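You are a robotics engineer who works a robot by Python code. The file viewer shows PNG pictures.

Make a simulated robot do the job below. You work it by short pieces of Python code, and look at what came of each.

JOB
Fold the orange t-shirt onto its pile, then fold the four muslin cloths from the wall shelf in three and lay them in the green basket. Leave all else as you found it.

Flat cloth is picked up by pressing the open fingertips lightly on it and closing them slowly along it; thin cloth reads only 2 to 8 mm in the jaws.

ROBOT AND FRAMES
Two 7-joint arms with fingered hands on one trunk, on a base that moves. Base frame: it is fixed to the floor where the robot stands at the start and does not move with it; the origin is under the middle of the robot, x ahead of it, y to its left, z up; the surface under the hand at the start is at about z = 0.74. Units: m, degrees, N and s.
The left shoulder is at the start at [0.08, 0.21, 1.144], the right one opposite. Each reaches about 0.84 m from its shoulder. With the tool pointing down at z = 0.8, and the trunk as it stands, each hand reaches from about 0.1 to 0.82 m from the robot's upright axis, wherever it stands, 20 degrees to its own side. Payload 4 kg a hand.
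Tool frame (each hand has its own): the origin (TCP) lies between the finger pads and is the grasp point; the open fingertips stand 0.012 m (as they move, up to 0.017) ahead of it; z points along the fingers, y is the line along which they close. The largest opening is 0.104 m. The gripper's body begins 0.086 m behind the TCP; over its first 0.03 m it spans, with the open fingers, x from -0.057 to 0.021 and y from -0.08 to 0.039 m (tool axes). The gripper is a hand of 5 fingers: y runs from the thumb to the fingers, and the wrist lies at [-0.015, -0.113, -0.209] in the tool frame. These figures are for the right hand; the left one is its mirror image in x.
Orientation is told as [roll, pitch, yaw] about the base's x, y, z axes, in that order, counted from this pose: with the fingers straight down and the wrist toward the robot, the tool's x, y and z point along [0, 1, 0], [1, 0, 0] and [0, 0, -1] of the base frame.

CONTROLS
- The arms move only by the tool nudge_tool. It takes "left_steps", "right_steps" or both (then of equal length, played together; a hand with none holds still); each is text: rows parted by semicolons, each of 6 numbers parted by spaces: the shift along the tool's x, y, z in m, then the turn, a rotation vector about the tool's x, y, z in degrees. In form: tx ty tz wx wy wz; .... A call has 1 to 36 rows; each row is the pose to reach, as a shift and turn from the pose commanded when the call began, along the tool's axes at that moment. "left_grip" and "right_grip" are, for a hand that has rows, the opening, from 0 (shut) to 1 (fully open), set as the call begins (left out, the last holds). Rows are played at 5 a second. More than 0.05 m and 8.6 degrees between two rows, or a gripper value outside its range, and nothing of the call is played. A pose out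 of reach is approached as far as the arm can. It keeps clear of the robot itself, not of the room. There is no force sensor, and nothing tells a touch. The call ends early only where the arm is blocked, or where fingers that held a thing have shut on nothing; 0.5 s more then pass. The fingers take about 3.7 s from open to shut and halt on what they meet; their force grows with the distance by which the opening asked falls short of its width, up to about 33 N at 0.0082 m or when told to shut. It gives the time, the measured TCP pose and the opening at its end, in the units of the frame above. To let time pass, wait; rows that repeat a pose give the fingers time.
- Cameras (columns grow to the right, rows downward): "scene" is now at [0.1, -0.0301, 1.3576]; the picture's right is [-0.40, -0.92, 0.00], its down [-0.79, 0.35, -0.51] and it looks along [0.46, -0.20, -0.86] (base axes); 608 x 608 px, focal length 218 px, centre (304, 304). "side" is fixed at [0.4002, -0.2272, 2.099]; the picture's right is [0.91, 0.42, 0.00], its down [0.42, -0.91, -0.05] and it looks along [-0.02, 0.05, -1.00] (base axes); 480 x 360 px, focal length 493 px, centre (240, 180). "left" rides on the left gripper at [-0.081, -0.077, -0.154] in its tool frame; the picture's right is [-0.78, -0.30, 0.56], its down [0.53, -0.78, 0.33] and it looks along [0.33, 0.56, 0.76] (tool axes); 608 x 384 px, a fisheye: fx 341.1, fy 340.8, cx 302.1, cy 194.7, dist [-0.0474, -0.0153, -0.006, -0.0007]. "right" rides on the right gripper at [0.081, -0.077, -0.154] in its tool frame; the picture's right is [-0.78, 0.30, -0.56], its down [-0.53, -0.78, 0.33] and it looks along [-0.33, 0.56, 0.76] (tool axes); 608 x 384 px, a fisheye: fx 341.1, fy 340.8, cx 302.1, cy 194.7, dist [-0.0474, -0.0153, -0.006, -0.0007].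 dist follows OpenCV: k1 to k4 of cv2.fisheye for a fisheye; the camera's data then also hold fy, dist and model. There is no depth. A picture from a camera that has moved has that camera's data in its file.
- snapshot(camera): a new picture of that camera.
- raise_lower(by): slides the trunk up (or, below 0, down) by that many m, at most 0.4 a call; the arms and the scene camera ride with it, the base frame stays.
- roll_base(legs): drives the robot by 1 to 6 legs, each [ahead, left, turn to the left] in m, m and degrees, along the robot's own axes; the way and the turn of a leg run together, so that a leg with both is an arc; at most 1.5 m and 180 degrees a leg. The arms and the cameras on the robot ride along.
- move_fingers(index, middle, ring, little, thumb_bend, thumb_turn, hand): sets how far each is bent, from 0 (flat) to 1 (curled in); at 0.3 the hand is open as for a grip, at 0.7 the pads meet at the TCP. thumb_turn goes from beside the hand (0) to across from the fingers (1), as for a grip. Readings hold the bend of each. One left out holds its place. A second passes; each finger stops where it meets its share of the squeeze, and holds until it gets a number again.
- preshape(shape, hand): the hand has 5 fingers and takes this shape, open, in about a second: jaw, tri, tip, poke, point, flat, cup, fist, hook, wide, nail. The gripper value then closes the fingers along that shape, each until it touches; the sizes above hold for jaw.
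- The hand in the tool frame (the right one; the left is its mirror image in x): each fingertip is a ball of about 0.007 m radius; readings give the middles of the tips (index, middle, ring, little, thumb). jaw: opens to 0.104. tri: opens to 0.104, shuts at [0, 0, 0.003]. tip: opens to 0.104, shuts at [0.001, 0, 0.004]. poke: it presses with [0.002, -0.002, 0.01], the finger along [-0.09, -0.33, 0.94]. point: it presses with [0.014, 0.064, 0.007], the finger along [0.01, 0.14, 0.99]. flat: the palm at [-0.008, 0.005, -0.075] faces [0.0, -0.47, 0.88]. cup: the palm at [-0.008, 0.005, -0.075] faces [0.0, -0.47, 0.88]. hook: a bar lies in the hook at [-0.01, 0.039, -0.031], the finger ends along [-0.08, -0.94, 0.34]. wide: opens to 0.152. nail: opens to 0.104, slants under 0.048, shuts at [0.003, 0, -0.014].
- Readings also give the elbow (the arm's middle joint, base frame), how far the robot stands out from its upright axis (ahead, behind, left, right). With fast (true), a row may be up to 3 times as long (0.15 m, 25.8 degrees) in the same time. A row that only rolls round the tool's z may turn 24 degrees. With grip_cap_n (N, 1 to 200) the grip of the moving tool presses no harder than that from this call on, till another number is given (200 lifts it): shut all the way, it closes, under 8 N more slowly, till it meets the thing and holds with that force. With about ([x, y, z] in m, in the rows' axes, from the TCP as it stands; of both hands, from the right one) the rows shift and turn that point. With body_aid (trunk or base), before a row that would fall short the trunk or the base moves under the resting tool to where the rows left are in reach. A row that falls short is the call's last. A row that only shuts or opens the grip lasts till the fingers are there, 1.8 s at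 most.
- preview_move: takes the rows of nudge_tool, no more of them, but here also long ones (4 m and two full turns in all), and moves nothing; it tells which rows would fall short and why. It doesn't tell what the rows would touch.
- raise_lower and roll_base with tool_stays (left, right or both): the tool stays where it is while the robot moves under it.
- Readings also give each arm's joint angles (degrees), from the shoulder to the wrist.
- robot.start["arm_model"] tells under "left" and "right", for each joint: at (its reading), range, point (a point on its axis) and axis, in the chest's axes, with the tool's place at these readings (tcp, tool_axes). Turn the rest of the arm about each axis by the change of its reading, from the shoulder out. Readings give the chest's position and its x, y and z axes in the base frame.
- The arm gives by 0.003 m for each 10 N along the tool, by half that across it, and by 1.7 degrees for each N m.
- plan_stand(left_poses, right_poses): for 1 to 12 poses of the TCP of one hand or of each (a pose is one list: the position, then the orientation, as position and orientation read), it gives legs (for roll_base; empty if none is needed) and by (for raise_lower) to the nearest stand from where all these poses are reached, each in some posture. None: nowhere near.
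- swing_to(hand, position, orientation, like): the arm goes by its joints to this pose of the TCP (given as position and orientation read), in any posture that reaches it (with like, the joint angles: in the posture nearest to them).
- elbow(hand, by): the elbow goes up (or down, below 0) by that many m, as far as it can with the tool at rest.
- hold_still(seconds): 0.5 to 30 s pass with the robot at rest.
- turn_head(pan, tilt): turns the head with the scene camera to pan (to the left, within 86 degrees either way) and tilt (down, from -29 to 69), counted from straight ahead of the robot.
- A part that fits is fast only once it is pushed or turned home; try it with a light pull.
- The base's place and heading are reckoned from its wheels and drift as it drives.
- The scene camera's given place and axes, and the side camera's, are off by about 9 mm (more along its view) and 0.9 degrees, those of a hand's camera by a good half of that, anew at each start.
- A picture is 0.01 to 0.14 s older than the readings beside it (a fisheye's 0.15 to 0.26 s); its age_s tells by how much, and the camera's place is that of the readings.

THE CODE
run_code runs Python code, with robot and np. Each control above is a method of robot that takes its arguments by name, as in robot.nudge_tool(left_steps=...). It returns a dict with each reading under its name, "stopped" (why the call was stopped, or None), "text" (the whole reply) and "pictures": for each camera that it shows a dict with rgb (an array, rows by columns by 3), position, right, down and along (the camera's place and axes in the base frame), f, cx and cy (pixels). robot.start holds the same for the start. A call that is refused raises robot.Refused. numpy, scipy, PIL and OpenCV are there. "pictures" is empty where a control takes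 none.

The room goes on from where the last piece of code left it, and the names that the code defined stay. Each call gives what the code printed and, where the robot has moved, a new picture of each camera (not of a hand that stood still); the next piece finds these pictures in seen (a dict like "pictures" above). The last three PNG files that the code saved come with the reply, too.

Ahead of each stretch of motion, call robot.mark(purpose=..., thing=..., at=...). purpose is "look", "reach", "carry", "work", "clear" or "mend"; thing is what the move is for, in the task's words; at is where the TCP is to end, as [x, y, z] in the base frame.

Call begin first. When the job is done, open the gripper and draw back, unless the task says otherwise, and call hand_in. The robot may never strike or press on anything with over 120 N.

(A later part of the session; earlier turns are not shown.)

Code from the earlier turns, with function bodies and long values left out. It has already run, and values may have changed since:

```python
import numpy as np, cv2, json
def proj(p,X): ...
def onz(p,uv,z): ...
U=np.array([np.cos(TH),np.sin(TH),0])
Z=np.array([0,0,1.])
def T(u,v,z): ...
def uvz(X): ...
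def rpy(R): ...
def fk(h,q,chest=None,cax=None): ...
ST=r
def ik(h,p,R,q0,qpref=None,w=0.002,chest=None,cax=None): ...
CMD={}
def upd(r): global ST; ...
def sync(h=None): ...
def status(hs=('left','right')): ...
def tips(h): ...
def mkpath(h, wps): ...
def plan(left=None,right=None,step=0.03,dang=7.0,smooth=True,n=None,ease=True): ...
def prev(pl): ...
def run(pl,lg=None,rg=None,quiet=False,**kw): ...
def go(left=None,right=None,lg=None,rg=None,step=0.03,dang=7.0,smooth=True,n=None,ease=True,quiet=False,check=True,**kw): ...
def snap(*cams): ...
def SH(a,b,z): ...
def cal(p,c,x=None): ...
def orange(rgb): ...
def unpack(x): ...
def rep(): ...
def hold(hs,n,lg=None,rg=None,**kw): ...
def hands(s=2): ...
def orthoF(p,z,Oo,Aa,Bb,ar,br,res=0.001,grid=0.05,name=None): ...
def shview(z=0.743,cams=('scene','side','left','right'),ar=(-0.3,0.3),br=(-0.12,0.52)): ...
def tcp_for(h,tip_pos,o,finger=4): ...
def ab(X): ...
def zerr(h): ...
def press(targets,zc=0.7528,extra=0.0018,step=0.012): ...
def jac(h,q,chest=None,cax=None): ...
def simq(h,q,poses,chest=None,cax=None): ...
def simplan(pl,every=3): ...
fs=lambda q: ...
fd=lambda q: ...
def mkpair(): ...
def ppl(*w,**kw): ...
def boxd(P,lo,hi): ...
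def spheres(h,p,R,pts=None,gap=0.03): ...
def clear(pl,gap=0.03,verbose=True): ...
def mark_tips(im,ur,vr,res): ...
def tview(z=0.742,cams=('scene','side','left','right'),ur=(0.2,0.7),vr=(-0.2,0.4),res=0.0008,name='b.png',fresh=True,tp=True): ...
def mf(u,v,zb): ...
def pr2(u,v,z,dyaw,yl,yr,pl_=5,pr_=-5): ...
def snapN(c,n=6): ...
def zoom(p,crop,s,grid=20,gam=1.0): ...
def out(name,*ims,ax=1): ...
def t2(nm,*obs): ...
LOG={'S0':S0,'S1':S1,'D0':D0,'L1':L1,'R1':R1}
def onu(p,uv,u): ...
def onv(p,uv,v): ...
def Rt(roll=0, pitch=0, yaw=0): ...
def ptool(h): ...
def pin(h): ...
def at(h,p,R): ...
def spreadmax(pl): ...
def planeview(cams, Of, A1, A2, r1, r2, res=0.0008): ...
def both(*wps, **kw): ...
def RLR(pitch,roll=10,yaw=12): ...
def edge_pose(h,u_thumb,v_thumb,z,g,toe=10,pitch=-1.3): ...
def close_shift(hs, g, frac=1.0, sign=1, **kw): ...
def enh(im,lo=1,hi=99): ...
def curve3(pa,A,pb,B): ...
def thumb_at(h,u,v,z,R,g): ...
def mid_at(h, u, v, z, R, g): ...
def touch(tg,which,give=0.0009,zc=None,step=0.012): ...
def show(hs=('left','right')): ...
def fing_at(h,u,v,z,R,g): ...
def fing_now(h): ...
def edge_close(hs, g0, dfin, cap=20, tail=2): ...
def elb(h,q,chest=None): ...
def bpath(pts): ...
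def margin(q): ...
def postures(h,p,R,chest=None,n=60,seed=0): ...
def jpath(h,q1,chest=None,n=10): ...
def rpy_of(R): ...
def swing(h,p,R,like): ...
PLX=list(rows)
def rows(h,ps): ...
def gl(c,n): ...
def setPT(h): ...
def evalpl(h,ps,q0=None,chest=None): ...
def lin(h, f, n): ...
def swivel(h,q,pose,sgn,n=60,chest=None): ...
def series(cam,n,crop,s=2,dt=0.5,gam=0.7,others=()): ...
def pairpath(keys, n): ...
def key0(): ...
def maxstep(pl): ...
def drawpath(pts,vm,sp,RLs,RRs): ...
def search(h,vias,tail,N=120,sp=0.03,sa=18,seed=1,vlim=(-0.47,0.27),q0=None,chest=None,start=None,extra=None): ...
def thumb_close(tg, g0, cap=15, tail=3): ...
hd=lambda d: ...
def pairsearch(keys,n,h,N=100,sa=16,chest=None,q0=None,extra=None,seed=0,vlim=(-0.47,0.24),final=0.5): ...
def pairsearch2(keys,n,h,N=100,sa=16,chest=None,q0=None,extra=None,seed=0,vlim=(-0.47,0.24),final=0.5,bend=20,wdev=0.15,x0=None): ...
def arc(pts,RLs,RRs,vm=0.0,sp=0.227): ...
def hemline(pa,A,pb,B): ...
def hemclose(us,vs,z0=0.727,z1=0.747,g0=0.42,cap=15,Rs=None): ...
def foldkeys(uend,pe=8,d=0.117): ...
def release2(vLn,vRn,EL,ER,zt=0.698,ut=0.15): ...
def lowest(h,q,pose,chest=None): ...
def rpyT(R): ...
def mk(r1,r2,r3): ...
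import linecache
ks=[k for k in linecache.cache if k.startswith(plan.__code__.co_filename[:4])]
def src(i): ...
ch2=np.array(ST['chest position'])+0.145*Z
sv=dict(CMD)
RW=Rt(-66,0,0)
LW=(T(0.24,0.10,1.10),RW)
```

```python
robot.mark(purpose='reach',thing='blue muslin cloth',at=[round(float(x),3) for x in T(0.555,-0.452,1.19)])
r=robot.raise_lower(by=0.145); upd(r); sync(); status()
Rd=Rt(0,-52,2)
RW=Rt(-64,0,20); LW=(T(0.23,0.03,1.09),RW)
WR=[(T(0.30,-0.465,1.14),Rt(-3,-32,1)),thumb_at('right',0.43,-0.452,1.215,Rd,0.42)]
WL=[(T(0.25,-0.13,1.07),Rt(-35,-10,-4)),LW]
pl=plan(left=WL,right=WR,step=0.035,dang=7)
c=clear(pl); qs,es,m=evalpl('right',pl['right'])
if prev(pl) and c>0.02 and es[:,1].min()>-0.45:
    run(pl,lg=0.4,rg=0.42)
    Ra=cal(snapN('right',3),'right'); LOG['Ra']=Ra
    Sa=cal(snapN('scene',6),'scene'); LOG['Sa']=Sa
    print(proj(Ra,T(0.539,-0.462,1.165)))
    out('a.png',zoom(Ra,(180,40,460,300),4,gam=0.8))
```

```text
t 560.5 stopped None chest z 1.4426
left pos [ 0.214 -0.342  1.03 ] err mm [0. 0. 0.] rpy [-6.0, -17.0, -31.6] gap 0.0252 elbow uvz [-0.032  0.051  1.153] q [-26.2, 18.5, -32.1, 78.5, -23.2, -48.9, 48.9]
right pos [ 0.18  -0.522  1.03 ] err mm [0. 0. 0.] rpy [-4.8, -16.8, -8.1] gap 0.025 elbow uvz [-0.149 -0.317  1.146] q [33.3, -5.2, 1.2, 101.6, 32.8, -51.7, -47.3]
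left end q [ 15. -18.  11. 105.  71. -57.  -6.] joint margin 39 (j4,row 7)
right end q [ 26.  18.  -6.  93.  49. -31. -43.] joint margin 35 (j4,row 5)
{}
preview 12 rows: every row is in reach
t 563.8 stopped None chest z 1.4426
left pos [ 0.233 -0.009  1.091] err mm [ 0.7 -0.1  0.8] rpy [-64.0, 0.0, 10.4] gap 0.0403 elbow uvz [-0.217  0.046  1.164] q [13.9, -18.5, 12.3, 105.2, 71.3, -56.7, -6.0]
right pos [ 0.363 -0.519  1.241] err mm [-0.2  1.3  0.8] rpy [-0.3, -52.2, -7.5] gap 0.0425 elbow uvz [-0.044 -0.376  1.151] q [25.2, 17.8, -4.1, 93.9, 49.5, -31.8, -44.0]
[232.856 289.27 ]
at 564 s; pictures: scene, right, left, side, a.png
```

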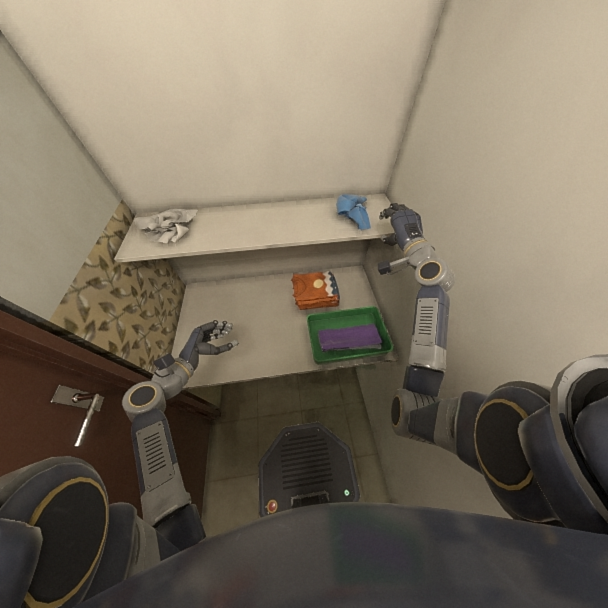

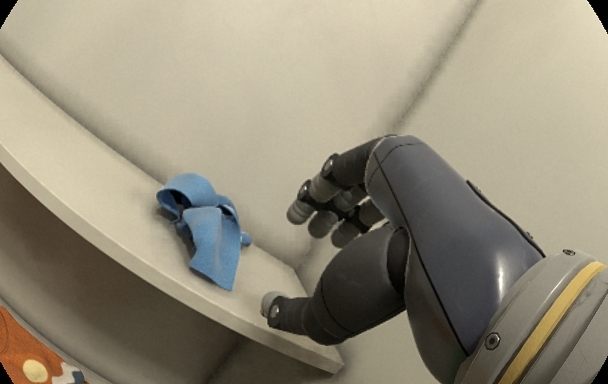

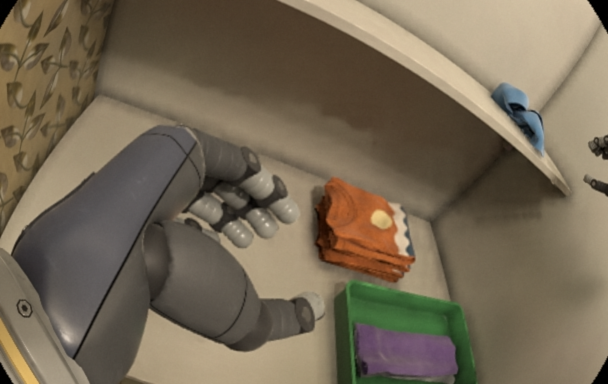

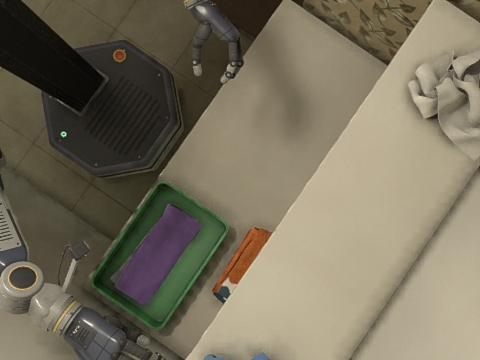

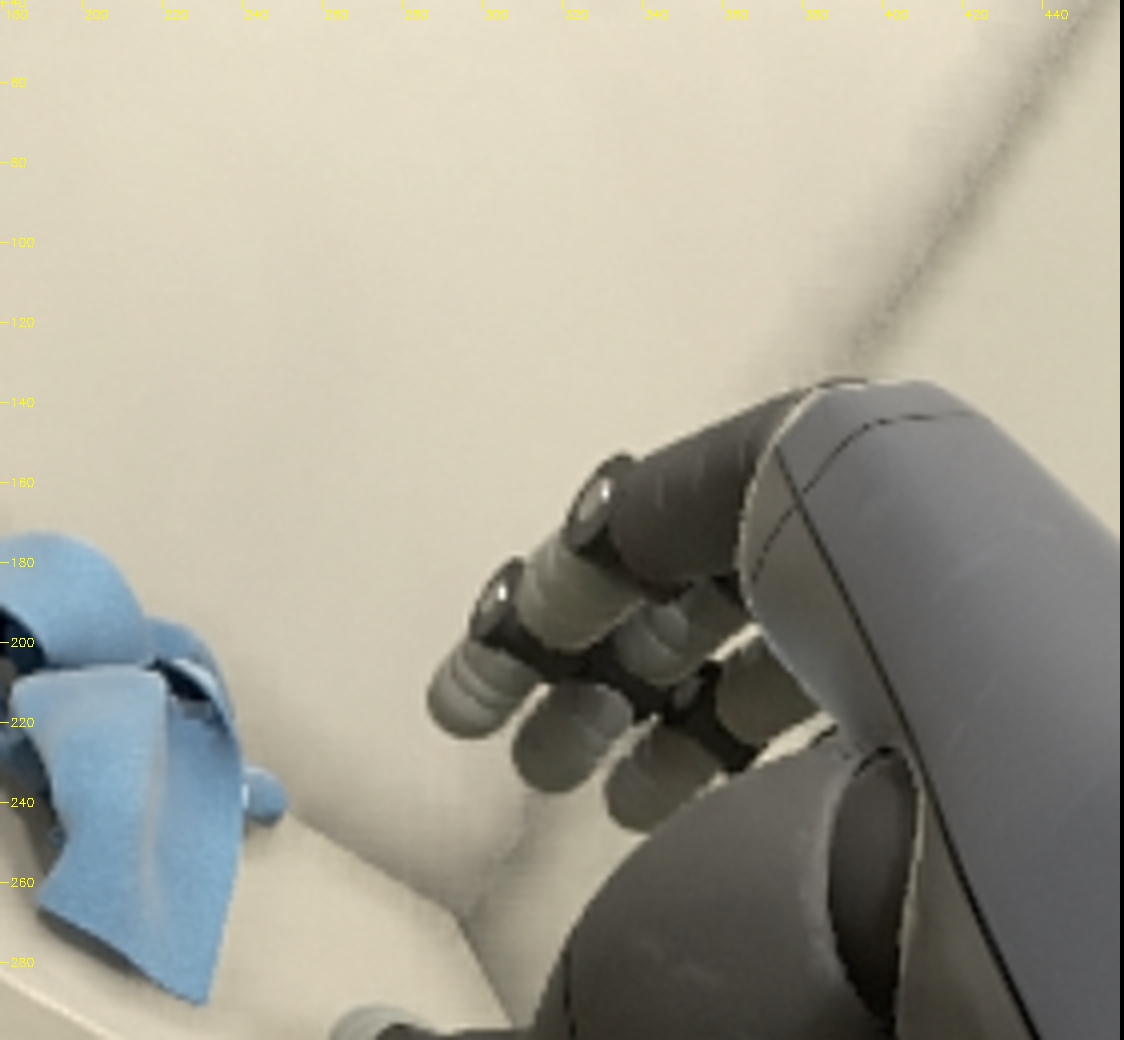

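```python
La=cal(snapN('left',3),'left')
out('a.png',zoom(Ra,(150,165,260,300),8,grid=10,gam=0.8),zoom(La,(485,75,555,160),10,grid=10,gam=0.8))
out('b.png',zoom(Sa,(330,188,380,238),16,grid=10))
for nm,px in (('corner',(230.5,290.5)),('left end',(189.5,265.5)),('right hem',(240,240))):
    print(nm,[uvz(onz(Ra,px,z)).round(4) for z in (1.16,1.164,1.17)])
```

```text
corner [array([ 0.546, -0.463,  1.16 ]), array([ 0.536, -0.46 ,  1.164]), array([ 0.522, -0.456,  1.17 ])]
left end [array([ 0.549, -0.42 ,  1.16 ]), array([ 0.54 , -0.418,  1.164]), array([ 0.525, -0.416,  1.17 ])]
right hem [array([ 0.728, -0.488,  1.16 ]), array([ 0.713, -0.484,  1.164]), array([ 0.689, -0.478,  1.17 ])]
at 564 s; pictures: a.png, b.png
```

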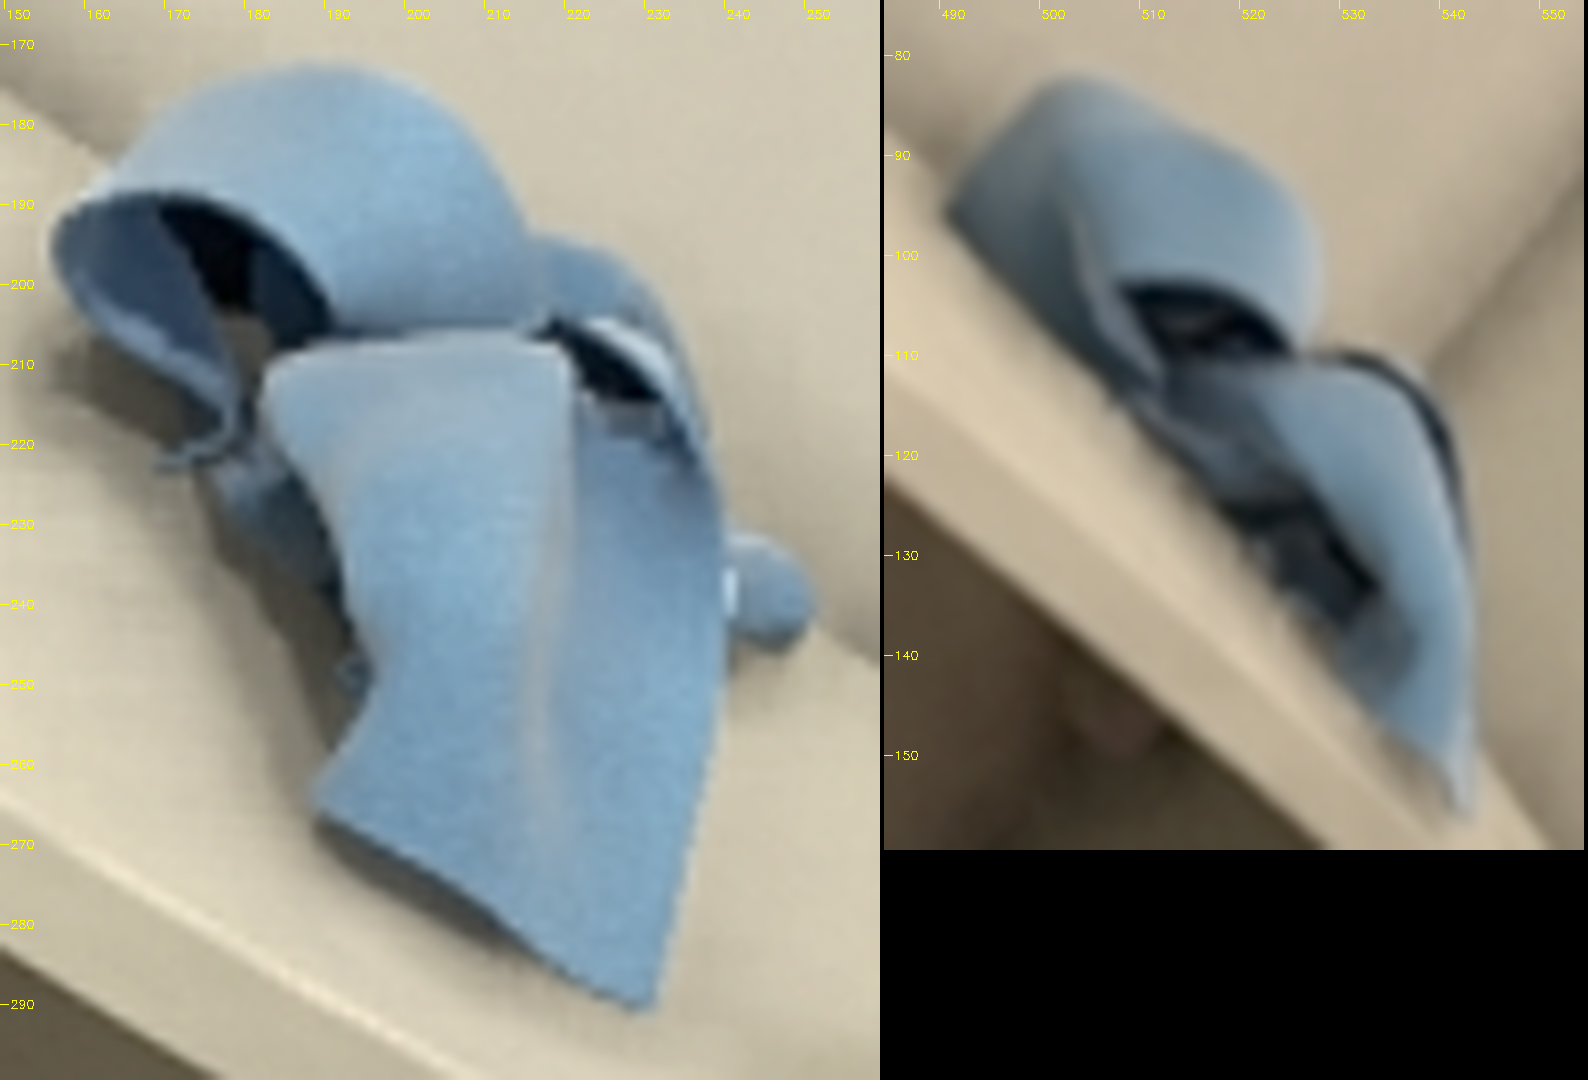

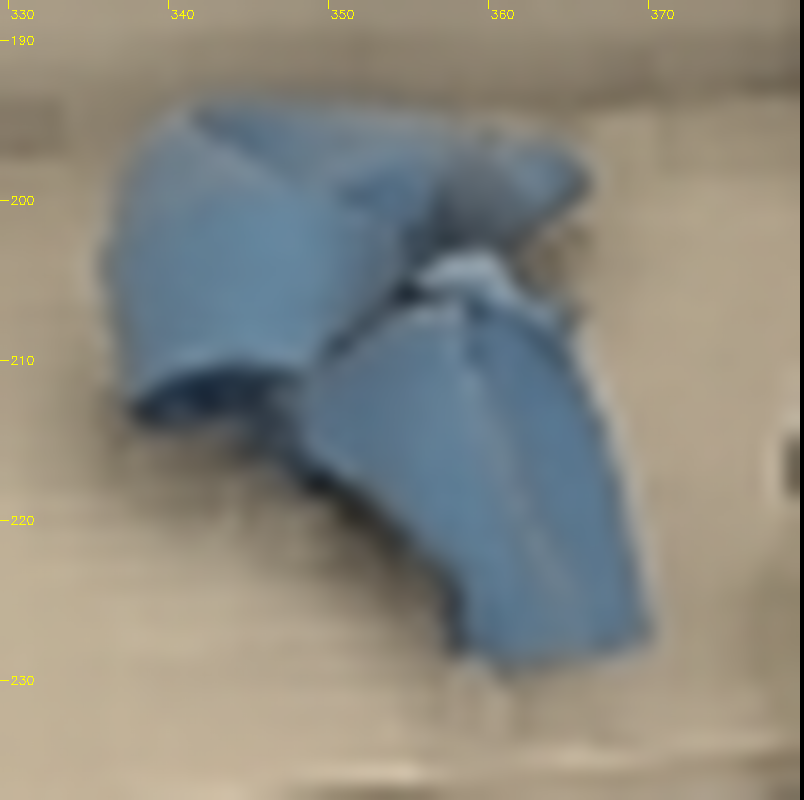

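```python
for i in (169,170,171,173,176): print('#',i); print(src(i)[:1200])
for p,R in PLX:
    print(uvz(p+R@np.array([0,-(0.38*0.052+0.0075),0.003])).round(3),uvz(p+R@np.array([-0.0025,(0.38*0.052+0.0075),0.004])).round(3),rpyT(R))
```

```text
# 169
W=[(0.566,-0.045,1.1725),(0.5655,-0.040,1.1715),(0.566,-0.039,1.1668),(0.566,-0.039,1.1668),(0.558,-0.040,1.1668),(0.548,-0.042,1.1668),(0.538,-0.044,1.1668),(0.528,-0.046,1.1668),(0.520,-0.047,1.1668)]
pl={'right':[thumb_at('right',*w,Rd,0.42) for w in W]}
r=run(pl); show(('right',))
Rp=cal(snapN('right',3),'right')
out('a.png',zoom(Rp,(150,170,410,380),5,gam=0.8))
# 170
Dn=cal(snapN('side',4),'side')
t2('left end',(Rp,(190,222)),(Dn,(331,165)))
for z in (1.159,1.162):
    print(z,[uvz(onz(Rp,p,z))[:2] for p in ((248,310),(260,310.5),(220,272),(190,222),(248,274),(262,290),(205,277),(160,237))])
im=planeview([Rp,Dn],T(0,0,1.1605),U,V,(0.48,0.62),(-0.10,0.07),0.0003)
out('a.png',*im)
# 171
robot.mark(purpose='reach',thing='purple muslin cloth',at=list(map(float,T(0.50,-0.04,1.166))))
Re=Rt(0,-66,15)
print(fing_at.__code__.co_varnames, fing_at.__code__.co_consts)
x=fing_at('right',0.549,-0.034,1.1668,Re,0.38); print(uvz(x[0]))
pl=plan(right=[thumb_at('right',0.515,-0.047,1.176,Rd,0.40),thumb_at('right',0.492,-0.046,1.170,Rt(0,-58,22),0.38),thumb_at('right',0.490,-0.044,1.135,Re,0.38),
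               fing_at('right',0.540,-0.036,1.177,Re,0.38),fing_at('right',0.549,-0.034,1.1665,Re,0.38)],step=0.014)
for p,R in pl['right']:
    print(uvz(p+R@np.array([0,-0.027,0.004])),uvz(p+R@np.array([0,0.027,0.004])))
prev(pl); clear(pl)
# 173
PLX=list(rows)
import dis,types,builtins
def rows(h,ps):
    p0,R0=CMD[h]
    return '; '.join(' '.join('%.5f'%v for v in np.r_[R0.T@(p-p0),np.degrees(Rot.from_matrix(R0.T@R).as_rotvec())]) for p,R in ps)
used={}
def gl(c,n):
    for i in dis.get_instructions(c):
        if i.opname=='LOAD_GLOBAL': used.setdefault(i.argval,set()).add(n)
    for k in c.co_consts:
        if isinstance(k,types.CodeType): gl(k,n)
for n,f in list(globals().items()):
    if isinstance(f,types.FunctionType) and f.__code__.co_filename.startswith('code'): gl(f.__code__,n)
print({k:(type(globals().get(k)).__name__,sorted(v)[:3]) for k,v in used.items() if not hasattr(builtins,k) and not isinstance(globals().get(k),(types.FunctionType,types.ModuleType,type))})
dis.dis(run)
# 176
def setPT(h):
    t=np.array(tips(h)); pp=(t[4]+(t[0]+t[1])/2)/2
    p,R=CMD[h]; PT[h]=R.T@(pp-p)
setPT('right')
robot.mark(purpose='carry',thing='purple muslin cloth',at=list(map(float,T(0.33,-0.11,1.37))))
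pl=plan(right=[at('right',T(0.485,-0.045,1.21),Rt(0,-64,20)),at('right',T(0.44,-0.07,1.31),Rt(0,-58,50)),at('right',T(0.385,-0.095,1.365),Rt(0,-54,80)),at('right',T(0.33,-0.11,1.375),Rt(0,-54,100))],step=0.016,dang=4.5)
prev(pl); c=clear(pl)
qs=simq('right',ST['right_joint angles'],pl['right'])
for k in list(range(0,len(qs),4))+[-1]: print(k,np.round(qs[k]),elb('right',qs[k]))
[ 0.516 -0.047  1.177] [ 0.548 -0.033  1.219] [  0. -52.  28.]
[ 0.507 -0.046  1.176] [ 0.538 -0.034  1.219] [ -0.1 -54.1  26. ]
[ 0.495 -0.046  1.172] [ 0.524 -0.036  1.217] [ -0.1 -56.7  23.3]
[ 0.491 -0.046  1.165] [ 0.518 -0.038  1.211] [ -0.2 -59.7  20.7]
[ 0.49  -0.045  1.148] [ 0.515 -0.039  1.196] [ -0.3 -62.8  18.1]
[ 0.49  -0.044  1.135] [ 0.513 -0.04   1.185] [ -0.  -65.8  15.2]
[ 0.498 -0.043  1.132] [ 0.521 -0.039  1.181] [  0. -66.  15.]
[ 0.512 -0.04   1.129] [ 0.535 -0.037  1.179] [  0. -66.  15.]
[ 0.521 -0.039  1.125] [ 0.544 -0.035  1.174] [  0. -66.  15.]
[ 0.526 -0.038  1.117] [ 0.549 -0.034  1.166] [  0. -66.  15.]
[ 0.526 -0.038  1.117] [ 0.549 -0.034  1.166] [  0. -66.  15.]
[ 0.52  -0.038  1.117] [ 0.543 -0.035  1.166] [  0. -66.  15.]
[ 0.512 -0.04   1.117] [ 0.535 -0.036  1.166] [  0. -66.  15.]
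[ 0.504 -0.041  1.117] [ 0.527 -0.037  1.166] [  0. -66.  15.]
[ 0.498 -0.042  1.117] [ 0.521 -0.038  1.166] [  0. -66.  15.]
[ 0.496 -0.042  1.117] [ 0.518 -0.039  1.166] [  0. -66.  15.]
at 564 s; pictures: none, as the robot has not moved
```

```python
Re=Rt(0,-66,3); gE=0.62
W=[fing_at('right',0.495,-0.449,1.205,Rt(0,-63,3),gE),fing_at('right',0.52,-0.448,1.19,Re,gE),fing_at('right',0.555,-0.447,1.187,Re,gE)]
pl=plan(right=W,step=0.016)
for p,R in pl['right']: print(uvz(p+R@np.array([0,-(gE*0.052+0.0075),0.003])).round(3),uvz(p+R@np.array([-0.0025,(gE*0.052+0.0075),0.004])).round(3))
c=clear(pl,gap=0.064); qs,es,m=evalpl('right',pl['right']); print(es[:,1].min(),m)
if prev(pl) and c>0:
    run(pl,rg=gE); show(('right',))
    Rb=cal(snapN('right',3),'right')
    out('a.png',zoom(Rb,(150,110,420,380),4,gam=0.8))
```

```text
[ 0.425 -0.452  1.195] [ 0.474 -0.453  1.258]
[ 0.429 -0.452  1.182] [ 0.475 -0.452  1.246]
[ 0.435 -0.451  1.168] [ 0.479 -0.452  1.234]
[ 0.442 -0.45   1.155] [ 0.484 -0.451  1.223]
[ 0.451 -0.449  1.143] [ 0.49  -0.45   1.212]
[ 0.46  -0.448  1.132] [ 0.497 -0.449  1.203]
[ 0.474 -0.448  1.123] [ 0.508 -0.448  1.194]
[ 0.488 -0.447  1.118] [ 0.521 -0.448  1.19 ]
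[ 0.5   -0.447  1.116] [ 0.533 -0.448  1.188]
[ 0.511 -0.446  1.115] [ 0.545 -0.447  1.187]
[ 0.522 -0.446  1.115] [ 0.555 -0.447  1.187]
right end q [  14.   30.    6.   50.  134.  -33. -136.] joint margin 30 (j5,row 10)
{'shelf': (0.032, 'right', 'thumb', 10)}
-0.37522897699321356 30.424806779802992
preview 11 rows: every row is in reach
t 567.1 stopped None chest z 1.4426
right pos [ 0.451 -0.529  1.153] err mm [-1.   0.2  0.6] rpy [-0.6, -66.1, -6.1] gap 0.0646 elbow uvz [ 0.016 -0.369  1.171] q [12.5, 29.0, 9.3, 50.7, 130.8, -33.1, -135.1]
right gap 0.0646 zerr 0.0006 [[0.5529, -0.4383, 1.1872], [0.5544, -0.4554, 1.1871], [0.5517, -0.4716, 1.1899], [0.5418, -0.4864, 1.1967], [0.5203, -0.4463, 1.1147]]
at 567 s; pictures: scene, right, side, a.png
```

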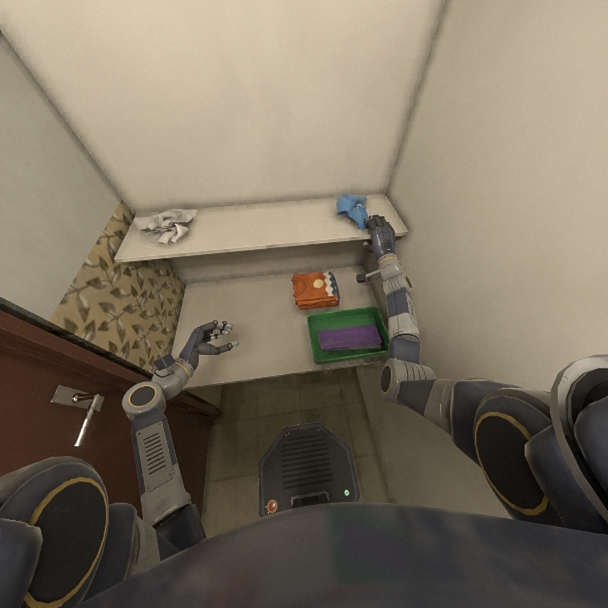

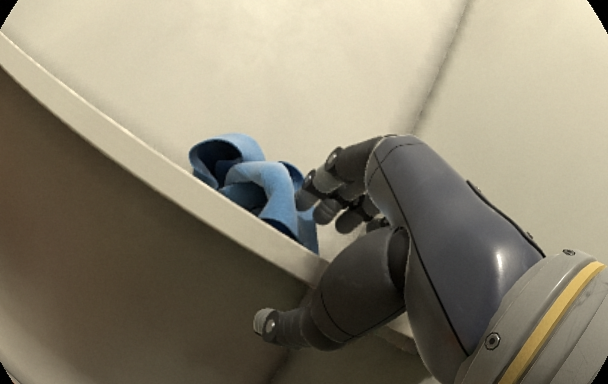

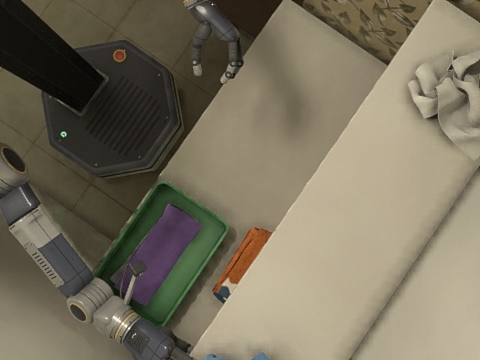

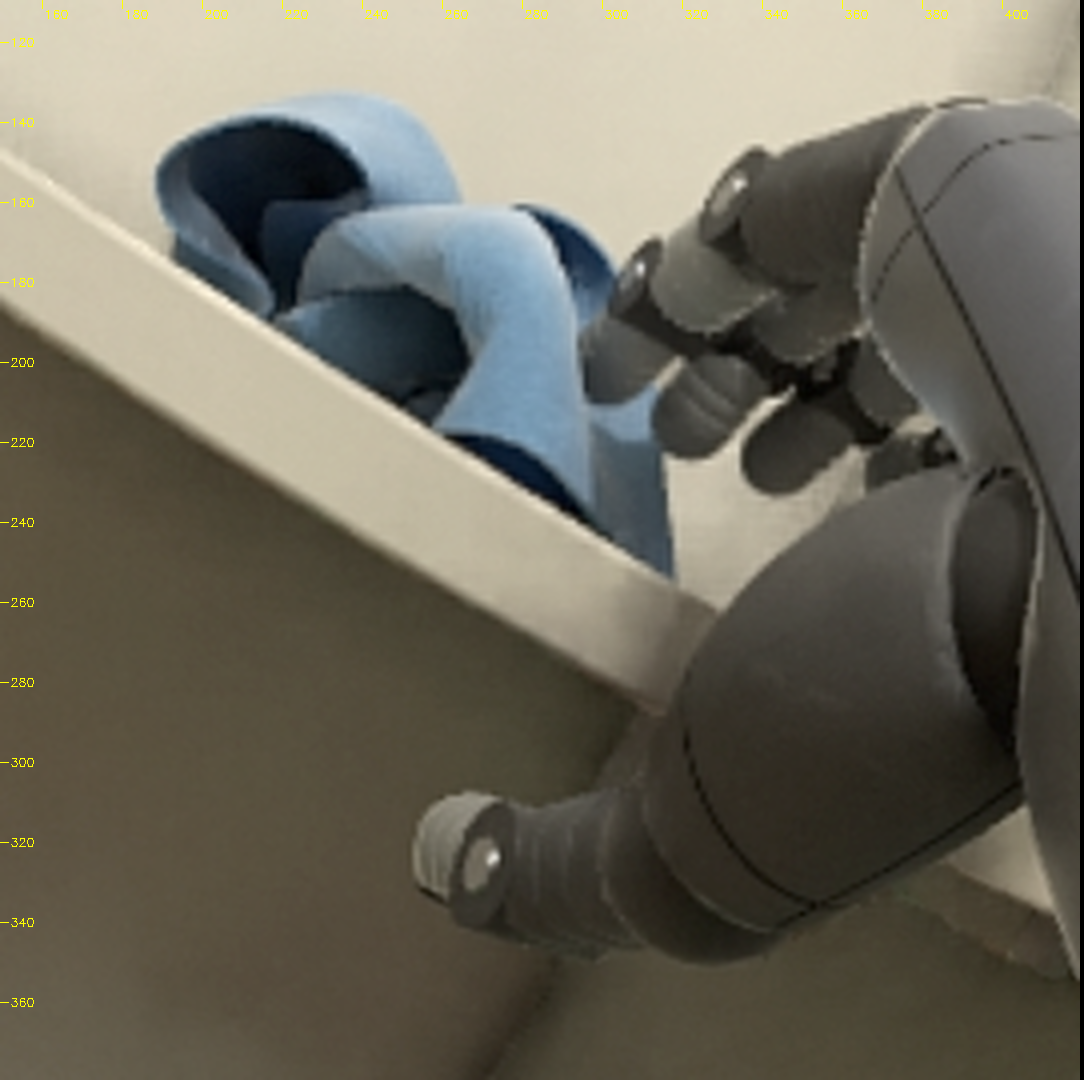

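```python
robot.mark(purpose='work',thing='blue muslin cloth',at=[round(float(x),3) for x in T(0.50,-0.447,1.16)])
W=[(0.562,1.183),(0.567,1.176),(0.5685,1.170),(0.5685,1.1665),(0.5685,1.1665),(0.563,1.1665),(0.555,1.1665),(0.546,1.1665),(0.537,1.1665),(0.529,1.1665),(0.523,1.1665),(0.5195,1.1665)]
pl={'right':[fing_at('right',u,-0.446,z,Re,gE) for u,z in W]}
c=clear(pl,gap=0.064); qs,es,m=evalpl('right',pl['right']); print(es[:,1].min(),m)
if prev(pl):
    run(pl); show(('right',))
    Rc=cal(snapN('right',3),'right')
    out('a.png',zoom(Rc,(180,110,420,350),4,gam=0.8))
```

```text
right end q [  13.   23.   10.   55.  131.  -35. -135.] joint margin 30 (j7,row 4)
{'shelf': (0.019, 'right', 'hand', 3)}
-0.36915947227877616 29.85478840557218
preview 12 rows: every row is in reach
t 569.8 stopped None chest z 1.4431
right pos [ 0.416 -0.521  1.134] err mm [-1.4  1.6  2.5] rpy [-0.7, -66.2, -6.0] gap 0.065 elbow uvz [-0.017 -0.363  1.158] q [13.5, 22.1, 8.6, 56.3, 132.3, -34.8, -135.6]
right gap 0.065 zerr 0.0025 [[0.5166, -0.4361, 1.1686], [0.5184, -0.4529, 1.1696], [0.5155, -0.4694, 1.1713], [0.5056, -0.4842, 1.1781], [0.4841, -0.4441, 1.0961]]
at 570 s; pictures: scene, right, side, a.png
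```

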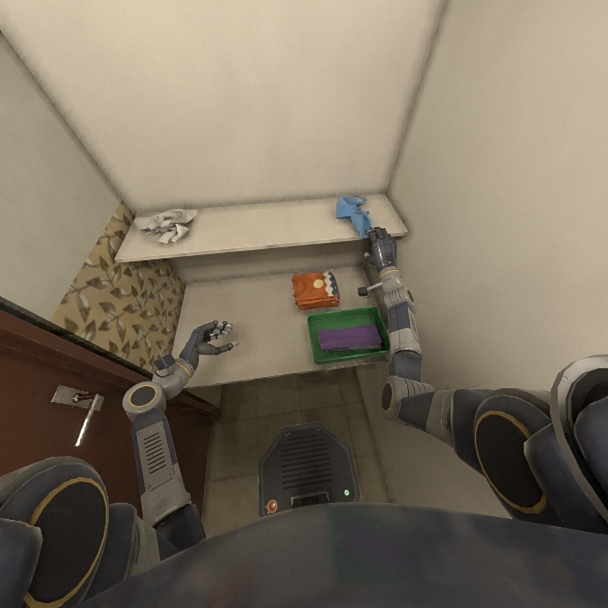

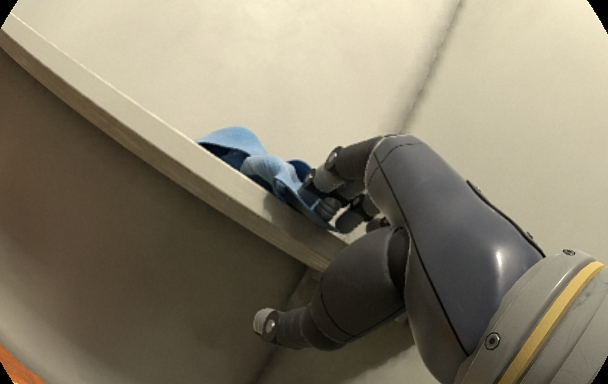

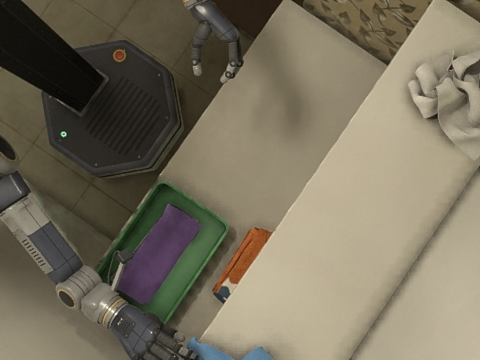

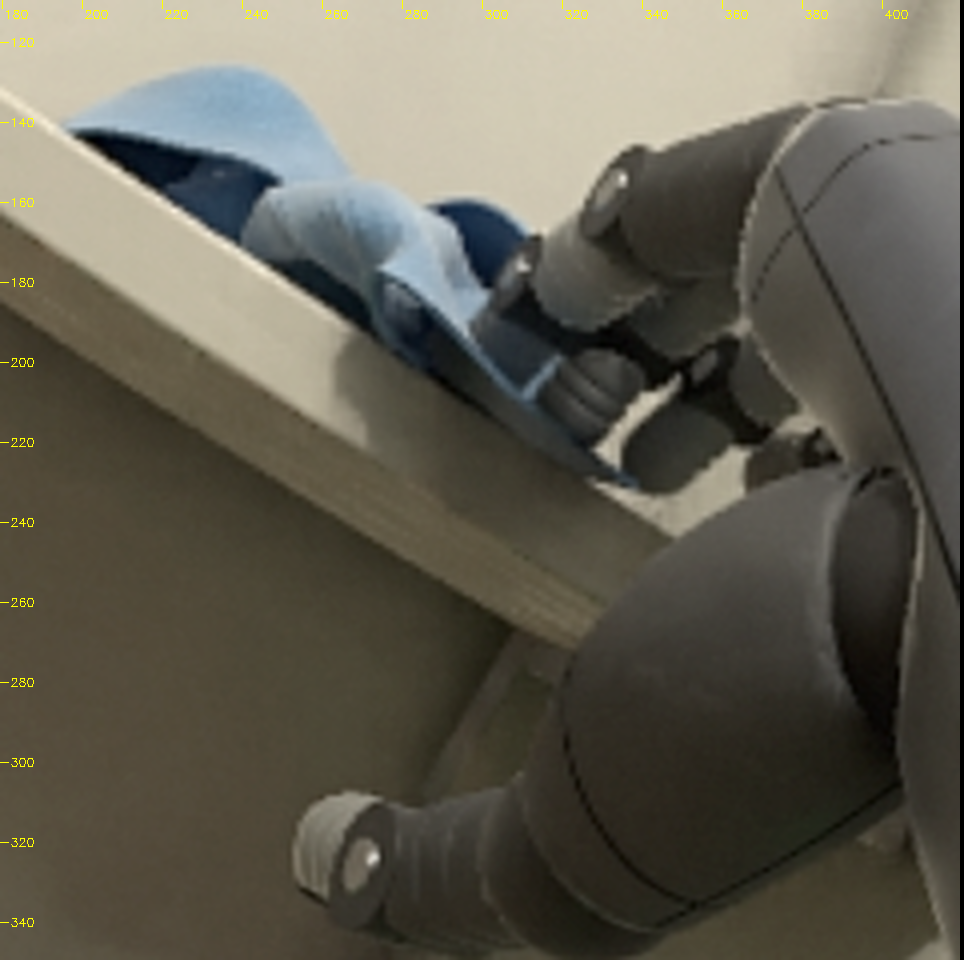

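```python
Dn=cal(snapN('side',6),'side'); Sn=cal(snapN('scene',6),'scene')
for v in (-0.45,-0.455,-0.46,-0.465): print(v,uvz(onv(Rc,(338.5,230.5),v)).round(4),proj(Dn,onv(Rc,(338.5,230.5),v)).round(1))
for v in (-0.41,-0.415,-0.42): print(v,uvz(onv(Rc,(275,176),v)).round(4),proj(Dn,onv(Rc,(275,176),v)).round(1))
out('a.png',zoom(Dn,(165,320,235,360),14,grid=10,gam=0.7),zoom(Sn,(345,210,390,255),14,grid=10,gam=0.7))
```

```text
-0.45 [ 0.474 -0.45   1.155] [173.1 343.8]
-0.455 [ 0.485 -0.455  1.157] [176.  349.5]
-0.46 [ 0.495 -0.46   1.159] [179.  355.2]
-0.465 [ 0.506 -0.465  1.161] [182.  360.9]
-0.41 [ 0.492 -0.41   1.164] [192.1 332.6]
-0.415 [ 0.517 -0.415  1.17 ] [201.3 343.2]
-0.42 [ 0.542 -0.42   1.175] [210.7 353.9]
at 570 s; pictures: a.png
```

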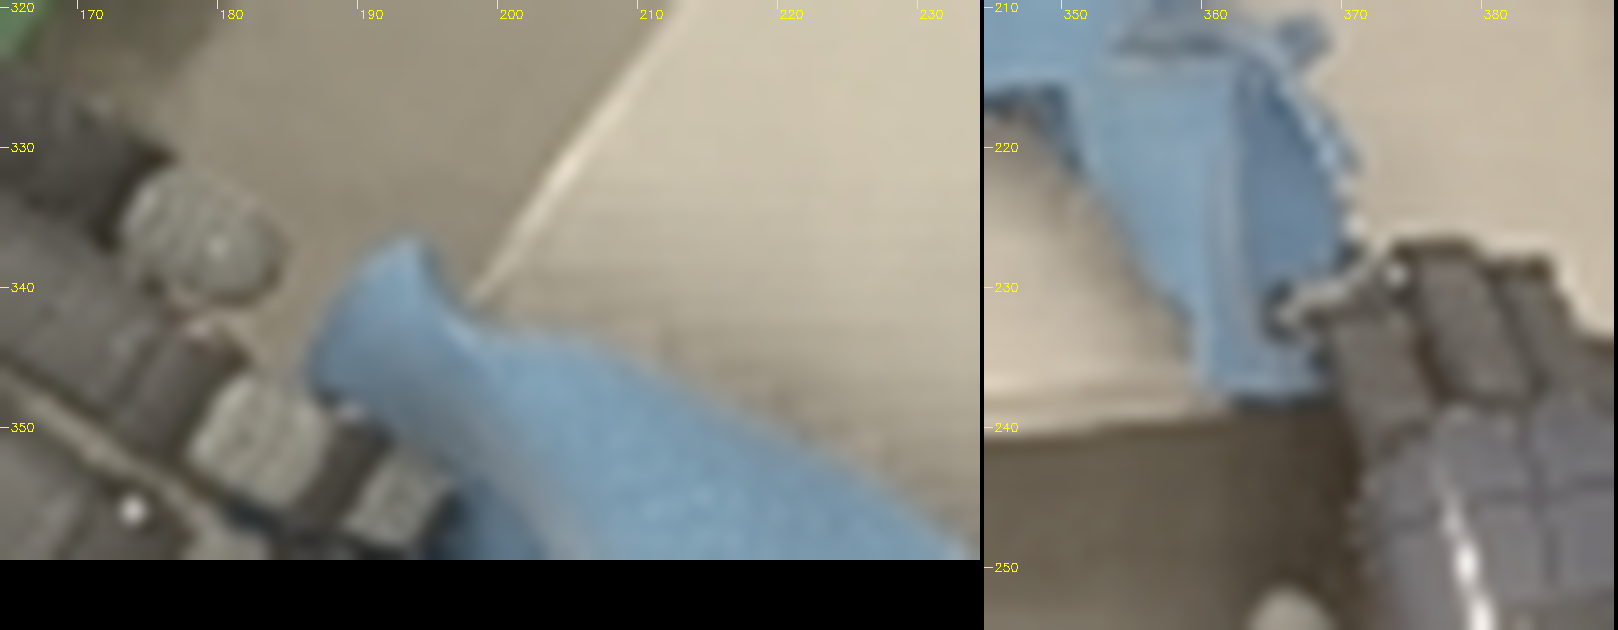

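```python
r=edge_close(('right',),gE,{'right':-0.0100*U+0.0055*Z},cap=18,tail=2)
show(('right',))
Rp=cal(snapN('right',3),'right')
out('a.png',zoom(Rp,(170,130,410,340),4,gam=0.8))
```

```text
right gap 0.0 zerr 0.0020 [[0.5066, -0.44, 1.1706], [0.5072, -0.4529, 1.1689], [0.5028, -0.47, 1.1686], [0.4934, -0.4875, 1.1761], [0.502, -0.4458, 1.1626]]
at 573 s; pictures: scene, right, side, a.png
```

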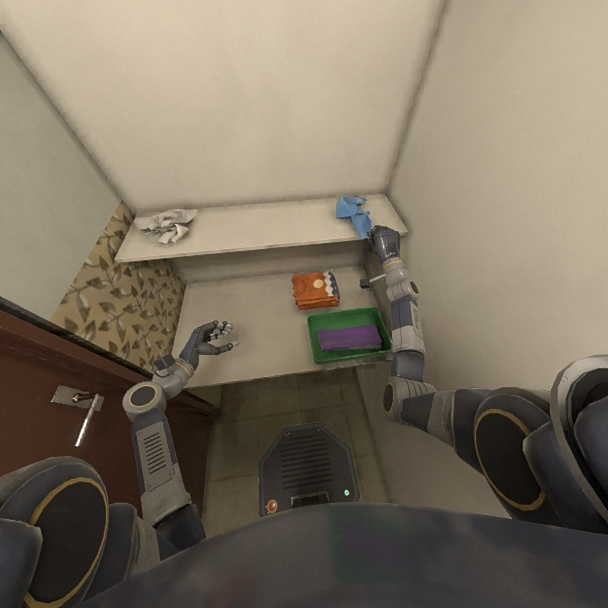

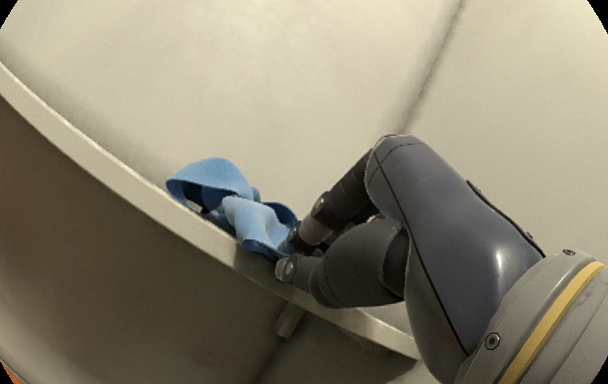

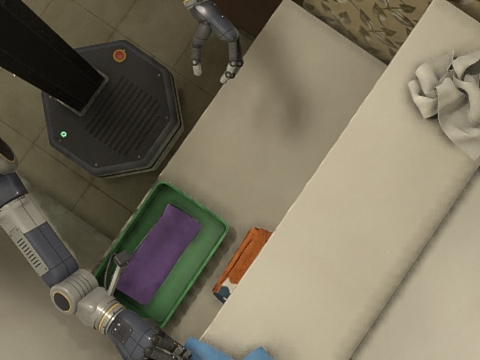

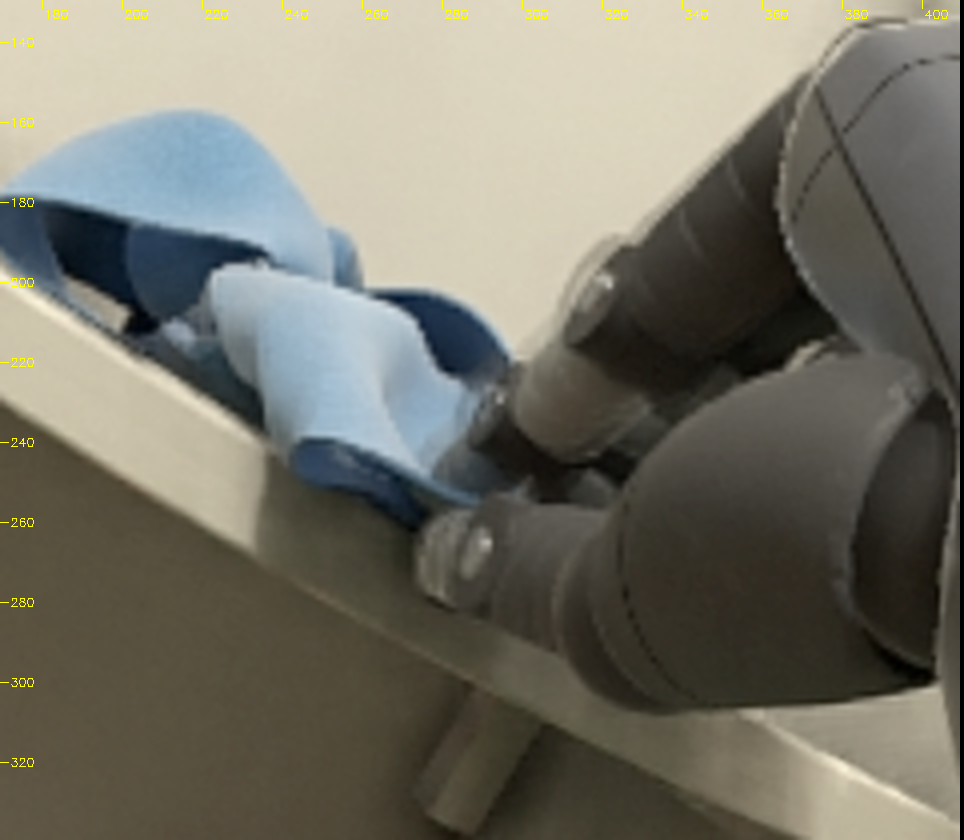

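```python
setPT('right'); print(uvz(pin('right')))
for yw,pt,vv in ((10,-55,-0.18),(25,-55,-0.16),(40,-55,-0.14),(20,-40,-0.16)):
    W=[at('right',T(0.488,-0.442,1.21),Rt(0,-64,3)),at('right',T(0.45,-0.42,1.32),Rt(0,-60,4)),at('right',T(0.385,-0.33,1.385),Rt(0,(pt-60)/2,yw*0.5)),at('right',T(0.33,vv,1.375),Rt(0,pt,yw))]
    pl=plan(right=W,step=0.02,dang=5)
    qs,es,m=evalpl('right',pl['right']); print(yw,pt,len(qs),es[:,1].min().round(3),round(m),np.round(qs[-1]),es[-1].round(2),np.abs(np.array(qs)[:,5]).min().round())
```

```text
[ 0.504 -0.446  1.166]
10 -55 27 -0.391 20 [-12.  18. -18. 126. -23. -55.  19.] [-0.03 -0.33  1.15] 19.0
25 -55 28 -0.391 22 [  1.  19. -20. 125.   8. -50.   1.] [-0.03 -0.35  1.15] 19.0
40 -55 29 -0.396 27 [ 11.  24. -23. 119.  39. -51. -16.] [-0.01 -0.37  1.16] 19.0
20 -40 28 -0.391 23 [ -3.  35. -22. 122.   2. -79.  12.] [ 0.05 -0.34  1.19] 19.0
at 573 s; pictures: none, as the robot has not moved
```

```python
robot.mark(purpose='carry',thing='blue muslin cloth',at=[round(float(x),3) for x in T(0.34,-0.15,1.375)])
W=[at('right',T(0.488,-0.442,1.21),Rt(0,-64,3)),at('right',T(0.45,-0.42,1.32),Rt(0,-61,4)),at('right',T(0.39,-0.33,1.385),Rt(0,-59,14)),at('right',T(0.34,-0.15,1.375),Rt(0,-58,30))]
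pl=plan(right=W,step=0.018,dang=5)
c=clear(pl)
if prev(pl) and c>0:
    run(pl)
    upd(robot.hold_still(seconds=3))
    La,Ra2,Sn,Dn=[cal(snap(c_)[0],c_) for c_ in ('left','right','scene','side')]
    out('a.png',zoom(La,(280,0,608,330),3,gam=0.8),zoom(Sn,(230,190,370,330),6,gam=0.8))
```

```text
right end q [  3.  19. -20. 121.  20. -44.  -7.] joint margin 25 (j4,row 26)
{}
preview 31 rows: every row is in reach
t 580.0 stopped None chest z 1.4431
right pos [ 0.305 -0.201  1.375] err mm [-2.9  2.1 -0.4] rpy [-0.4, -57.8, 20.9] gap 0.0 elbow uvz [-0.033 -0.354  1.153] q [2.7, 18.5, -19.7, 121.7, 19.8, -44.4, -7.1]
at 584 s; pictures: scene, right, side, a.png
```

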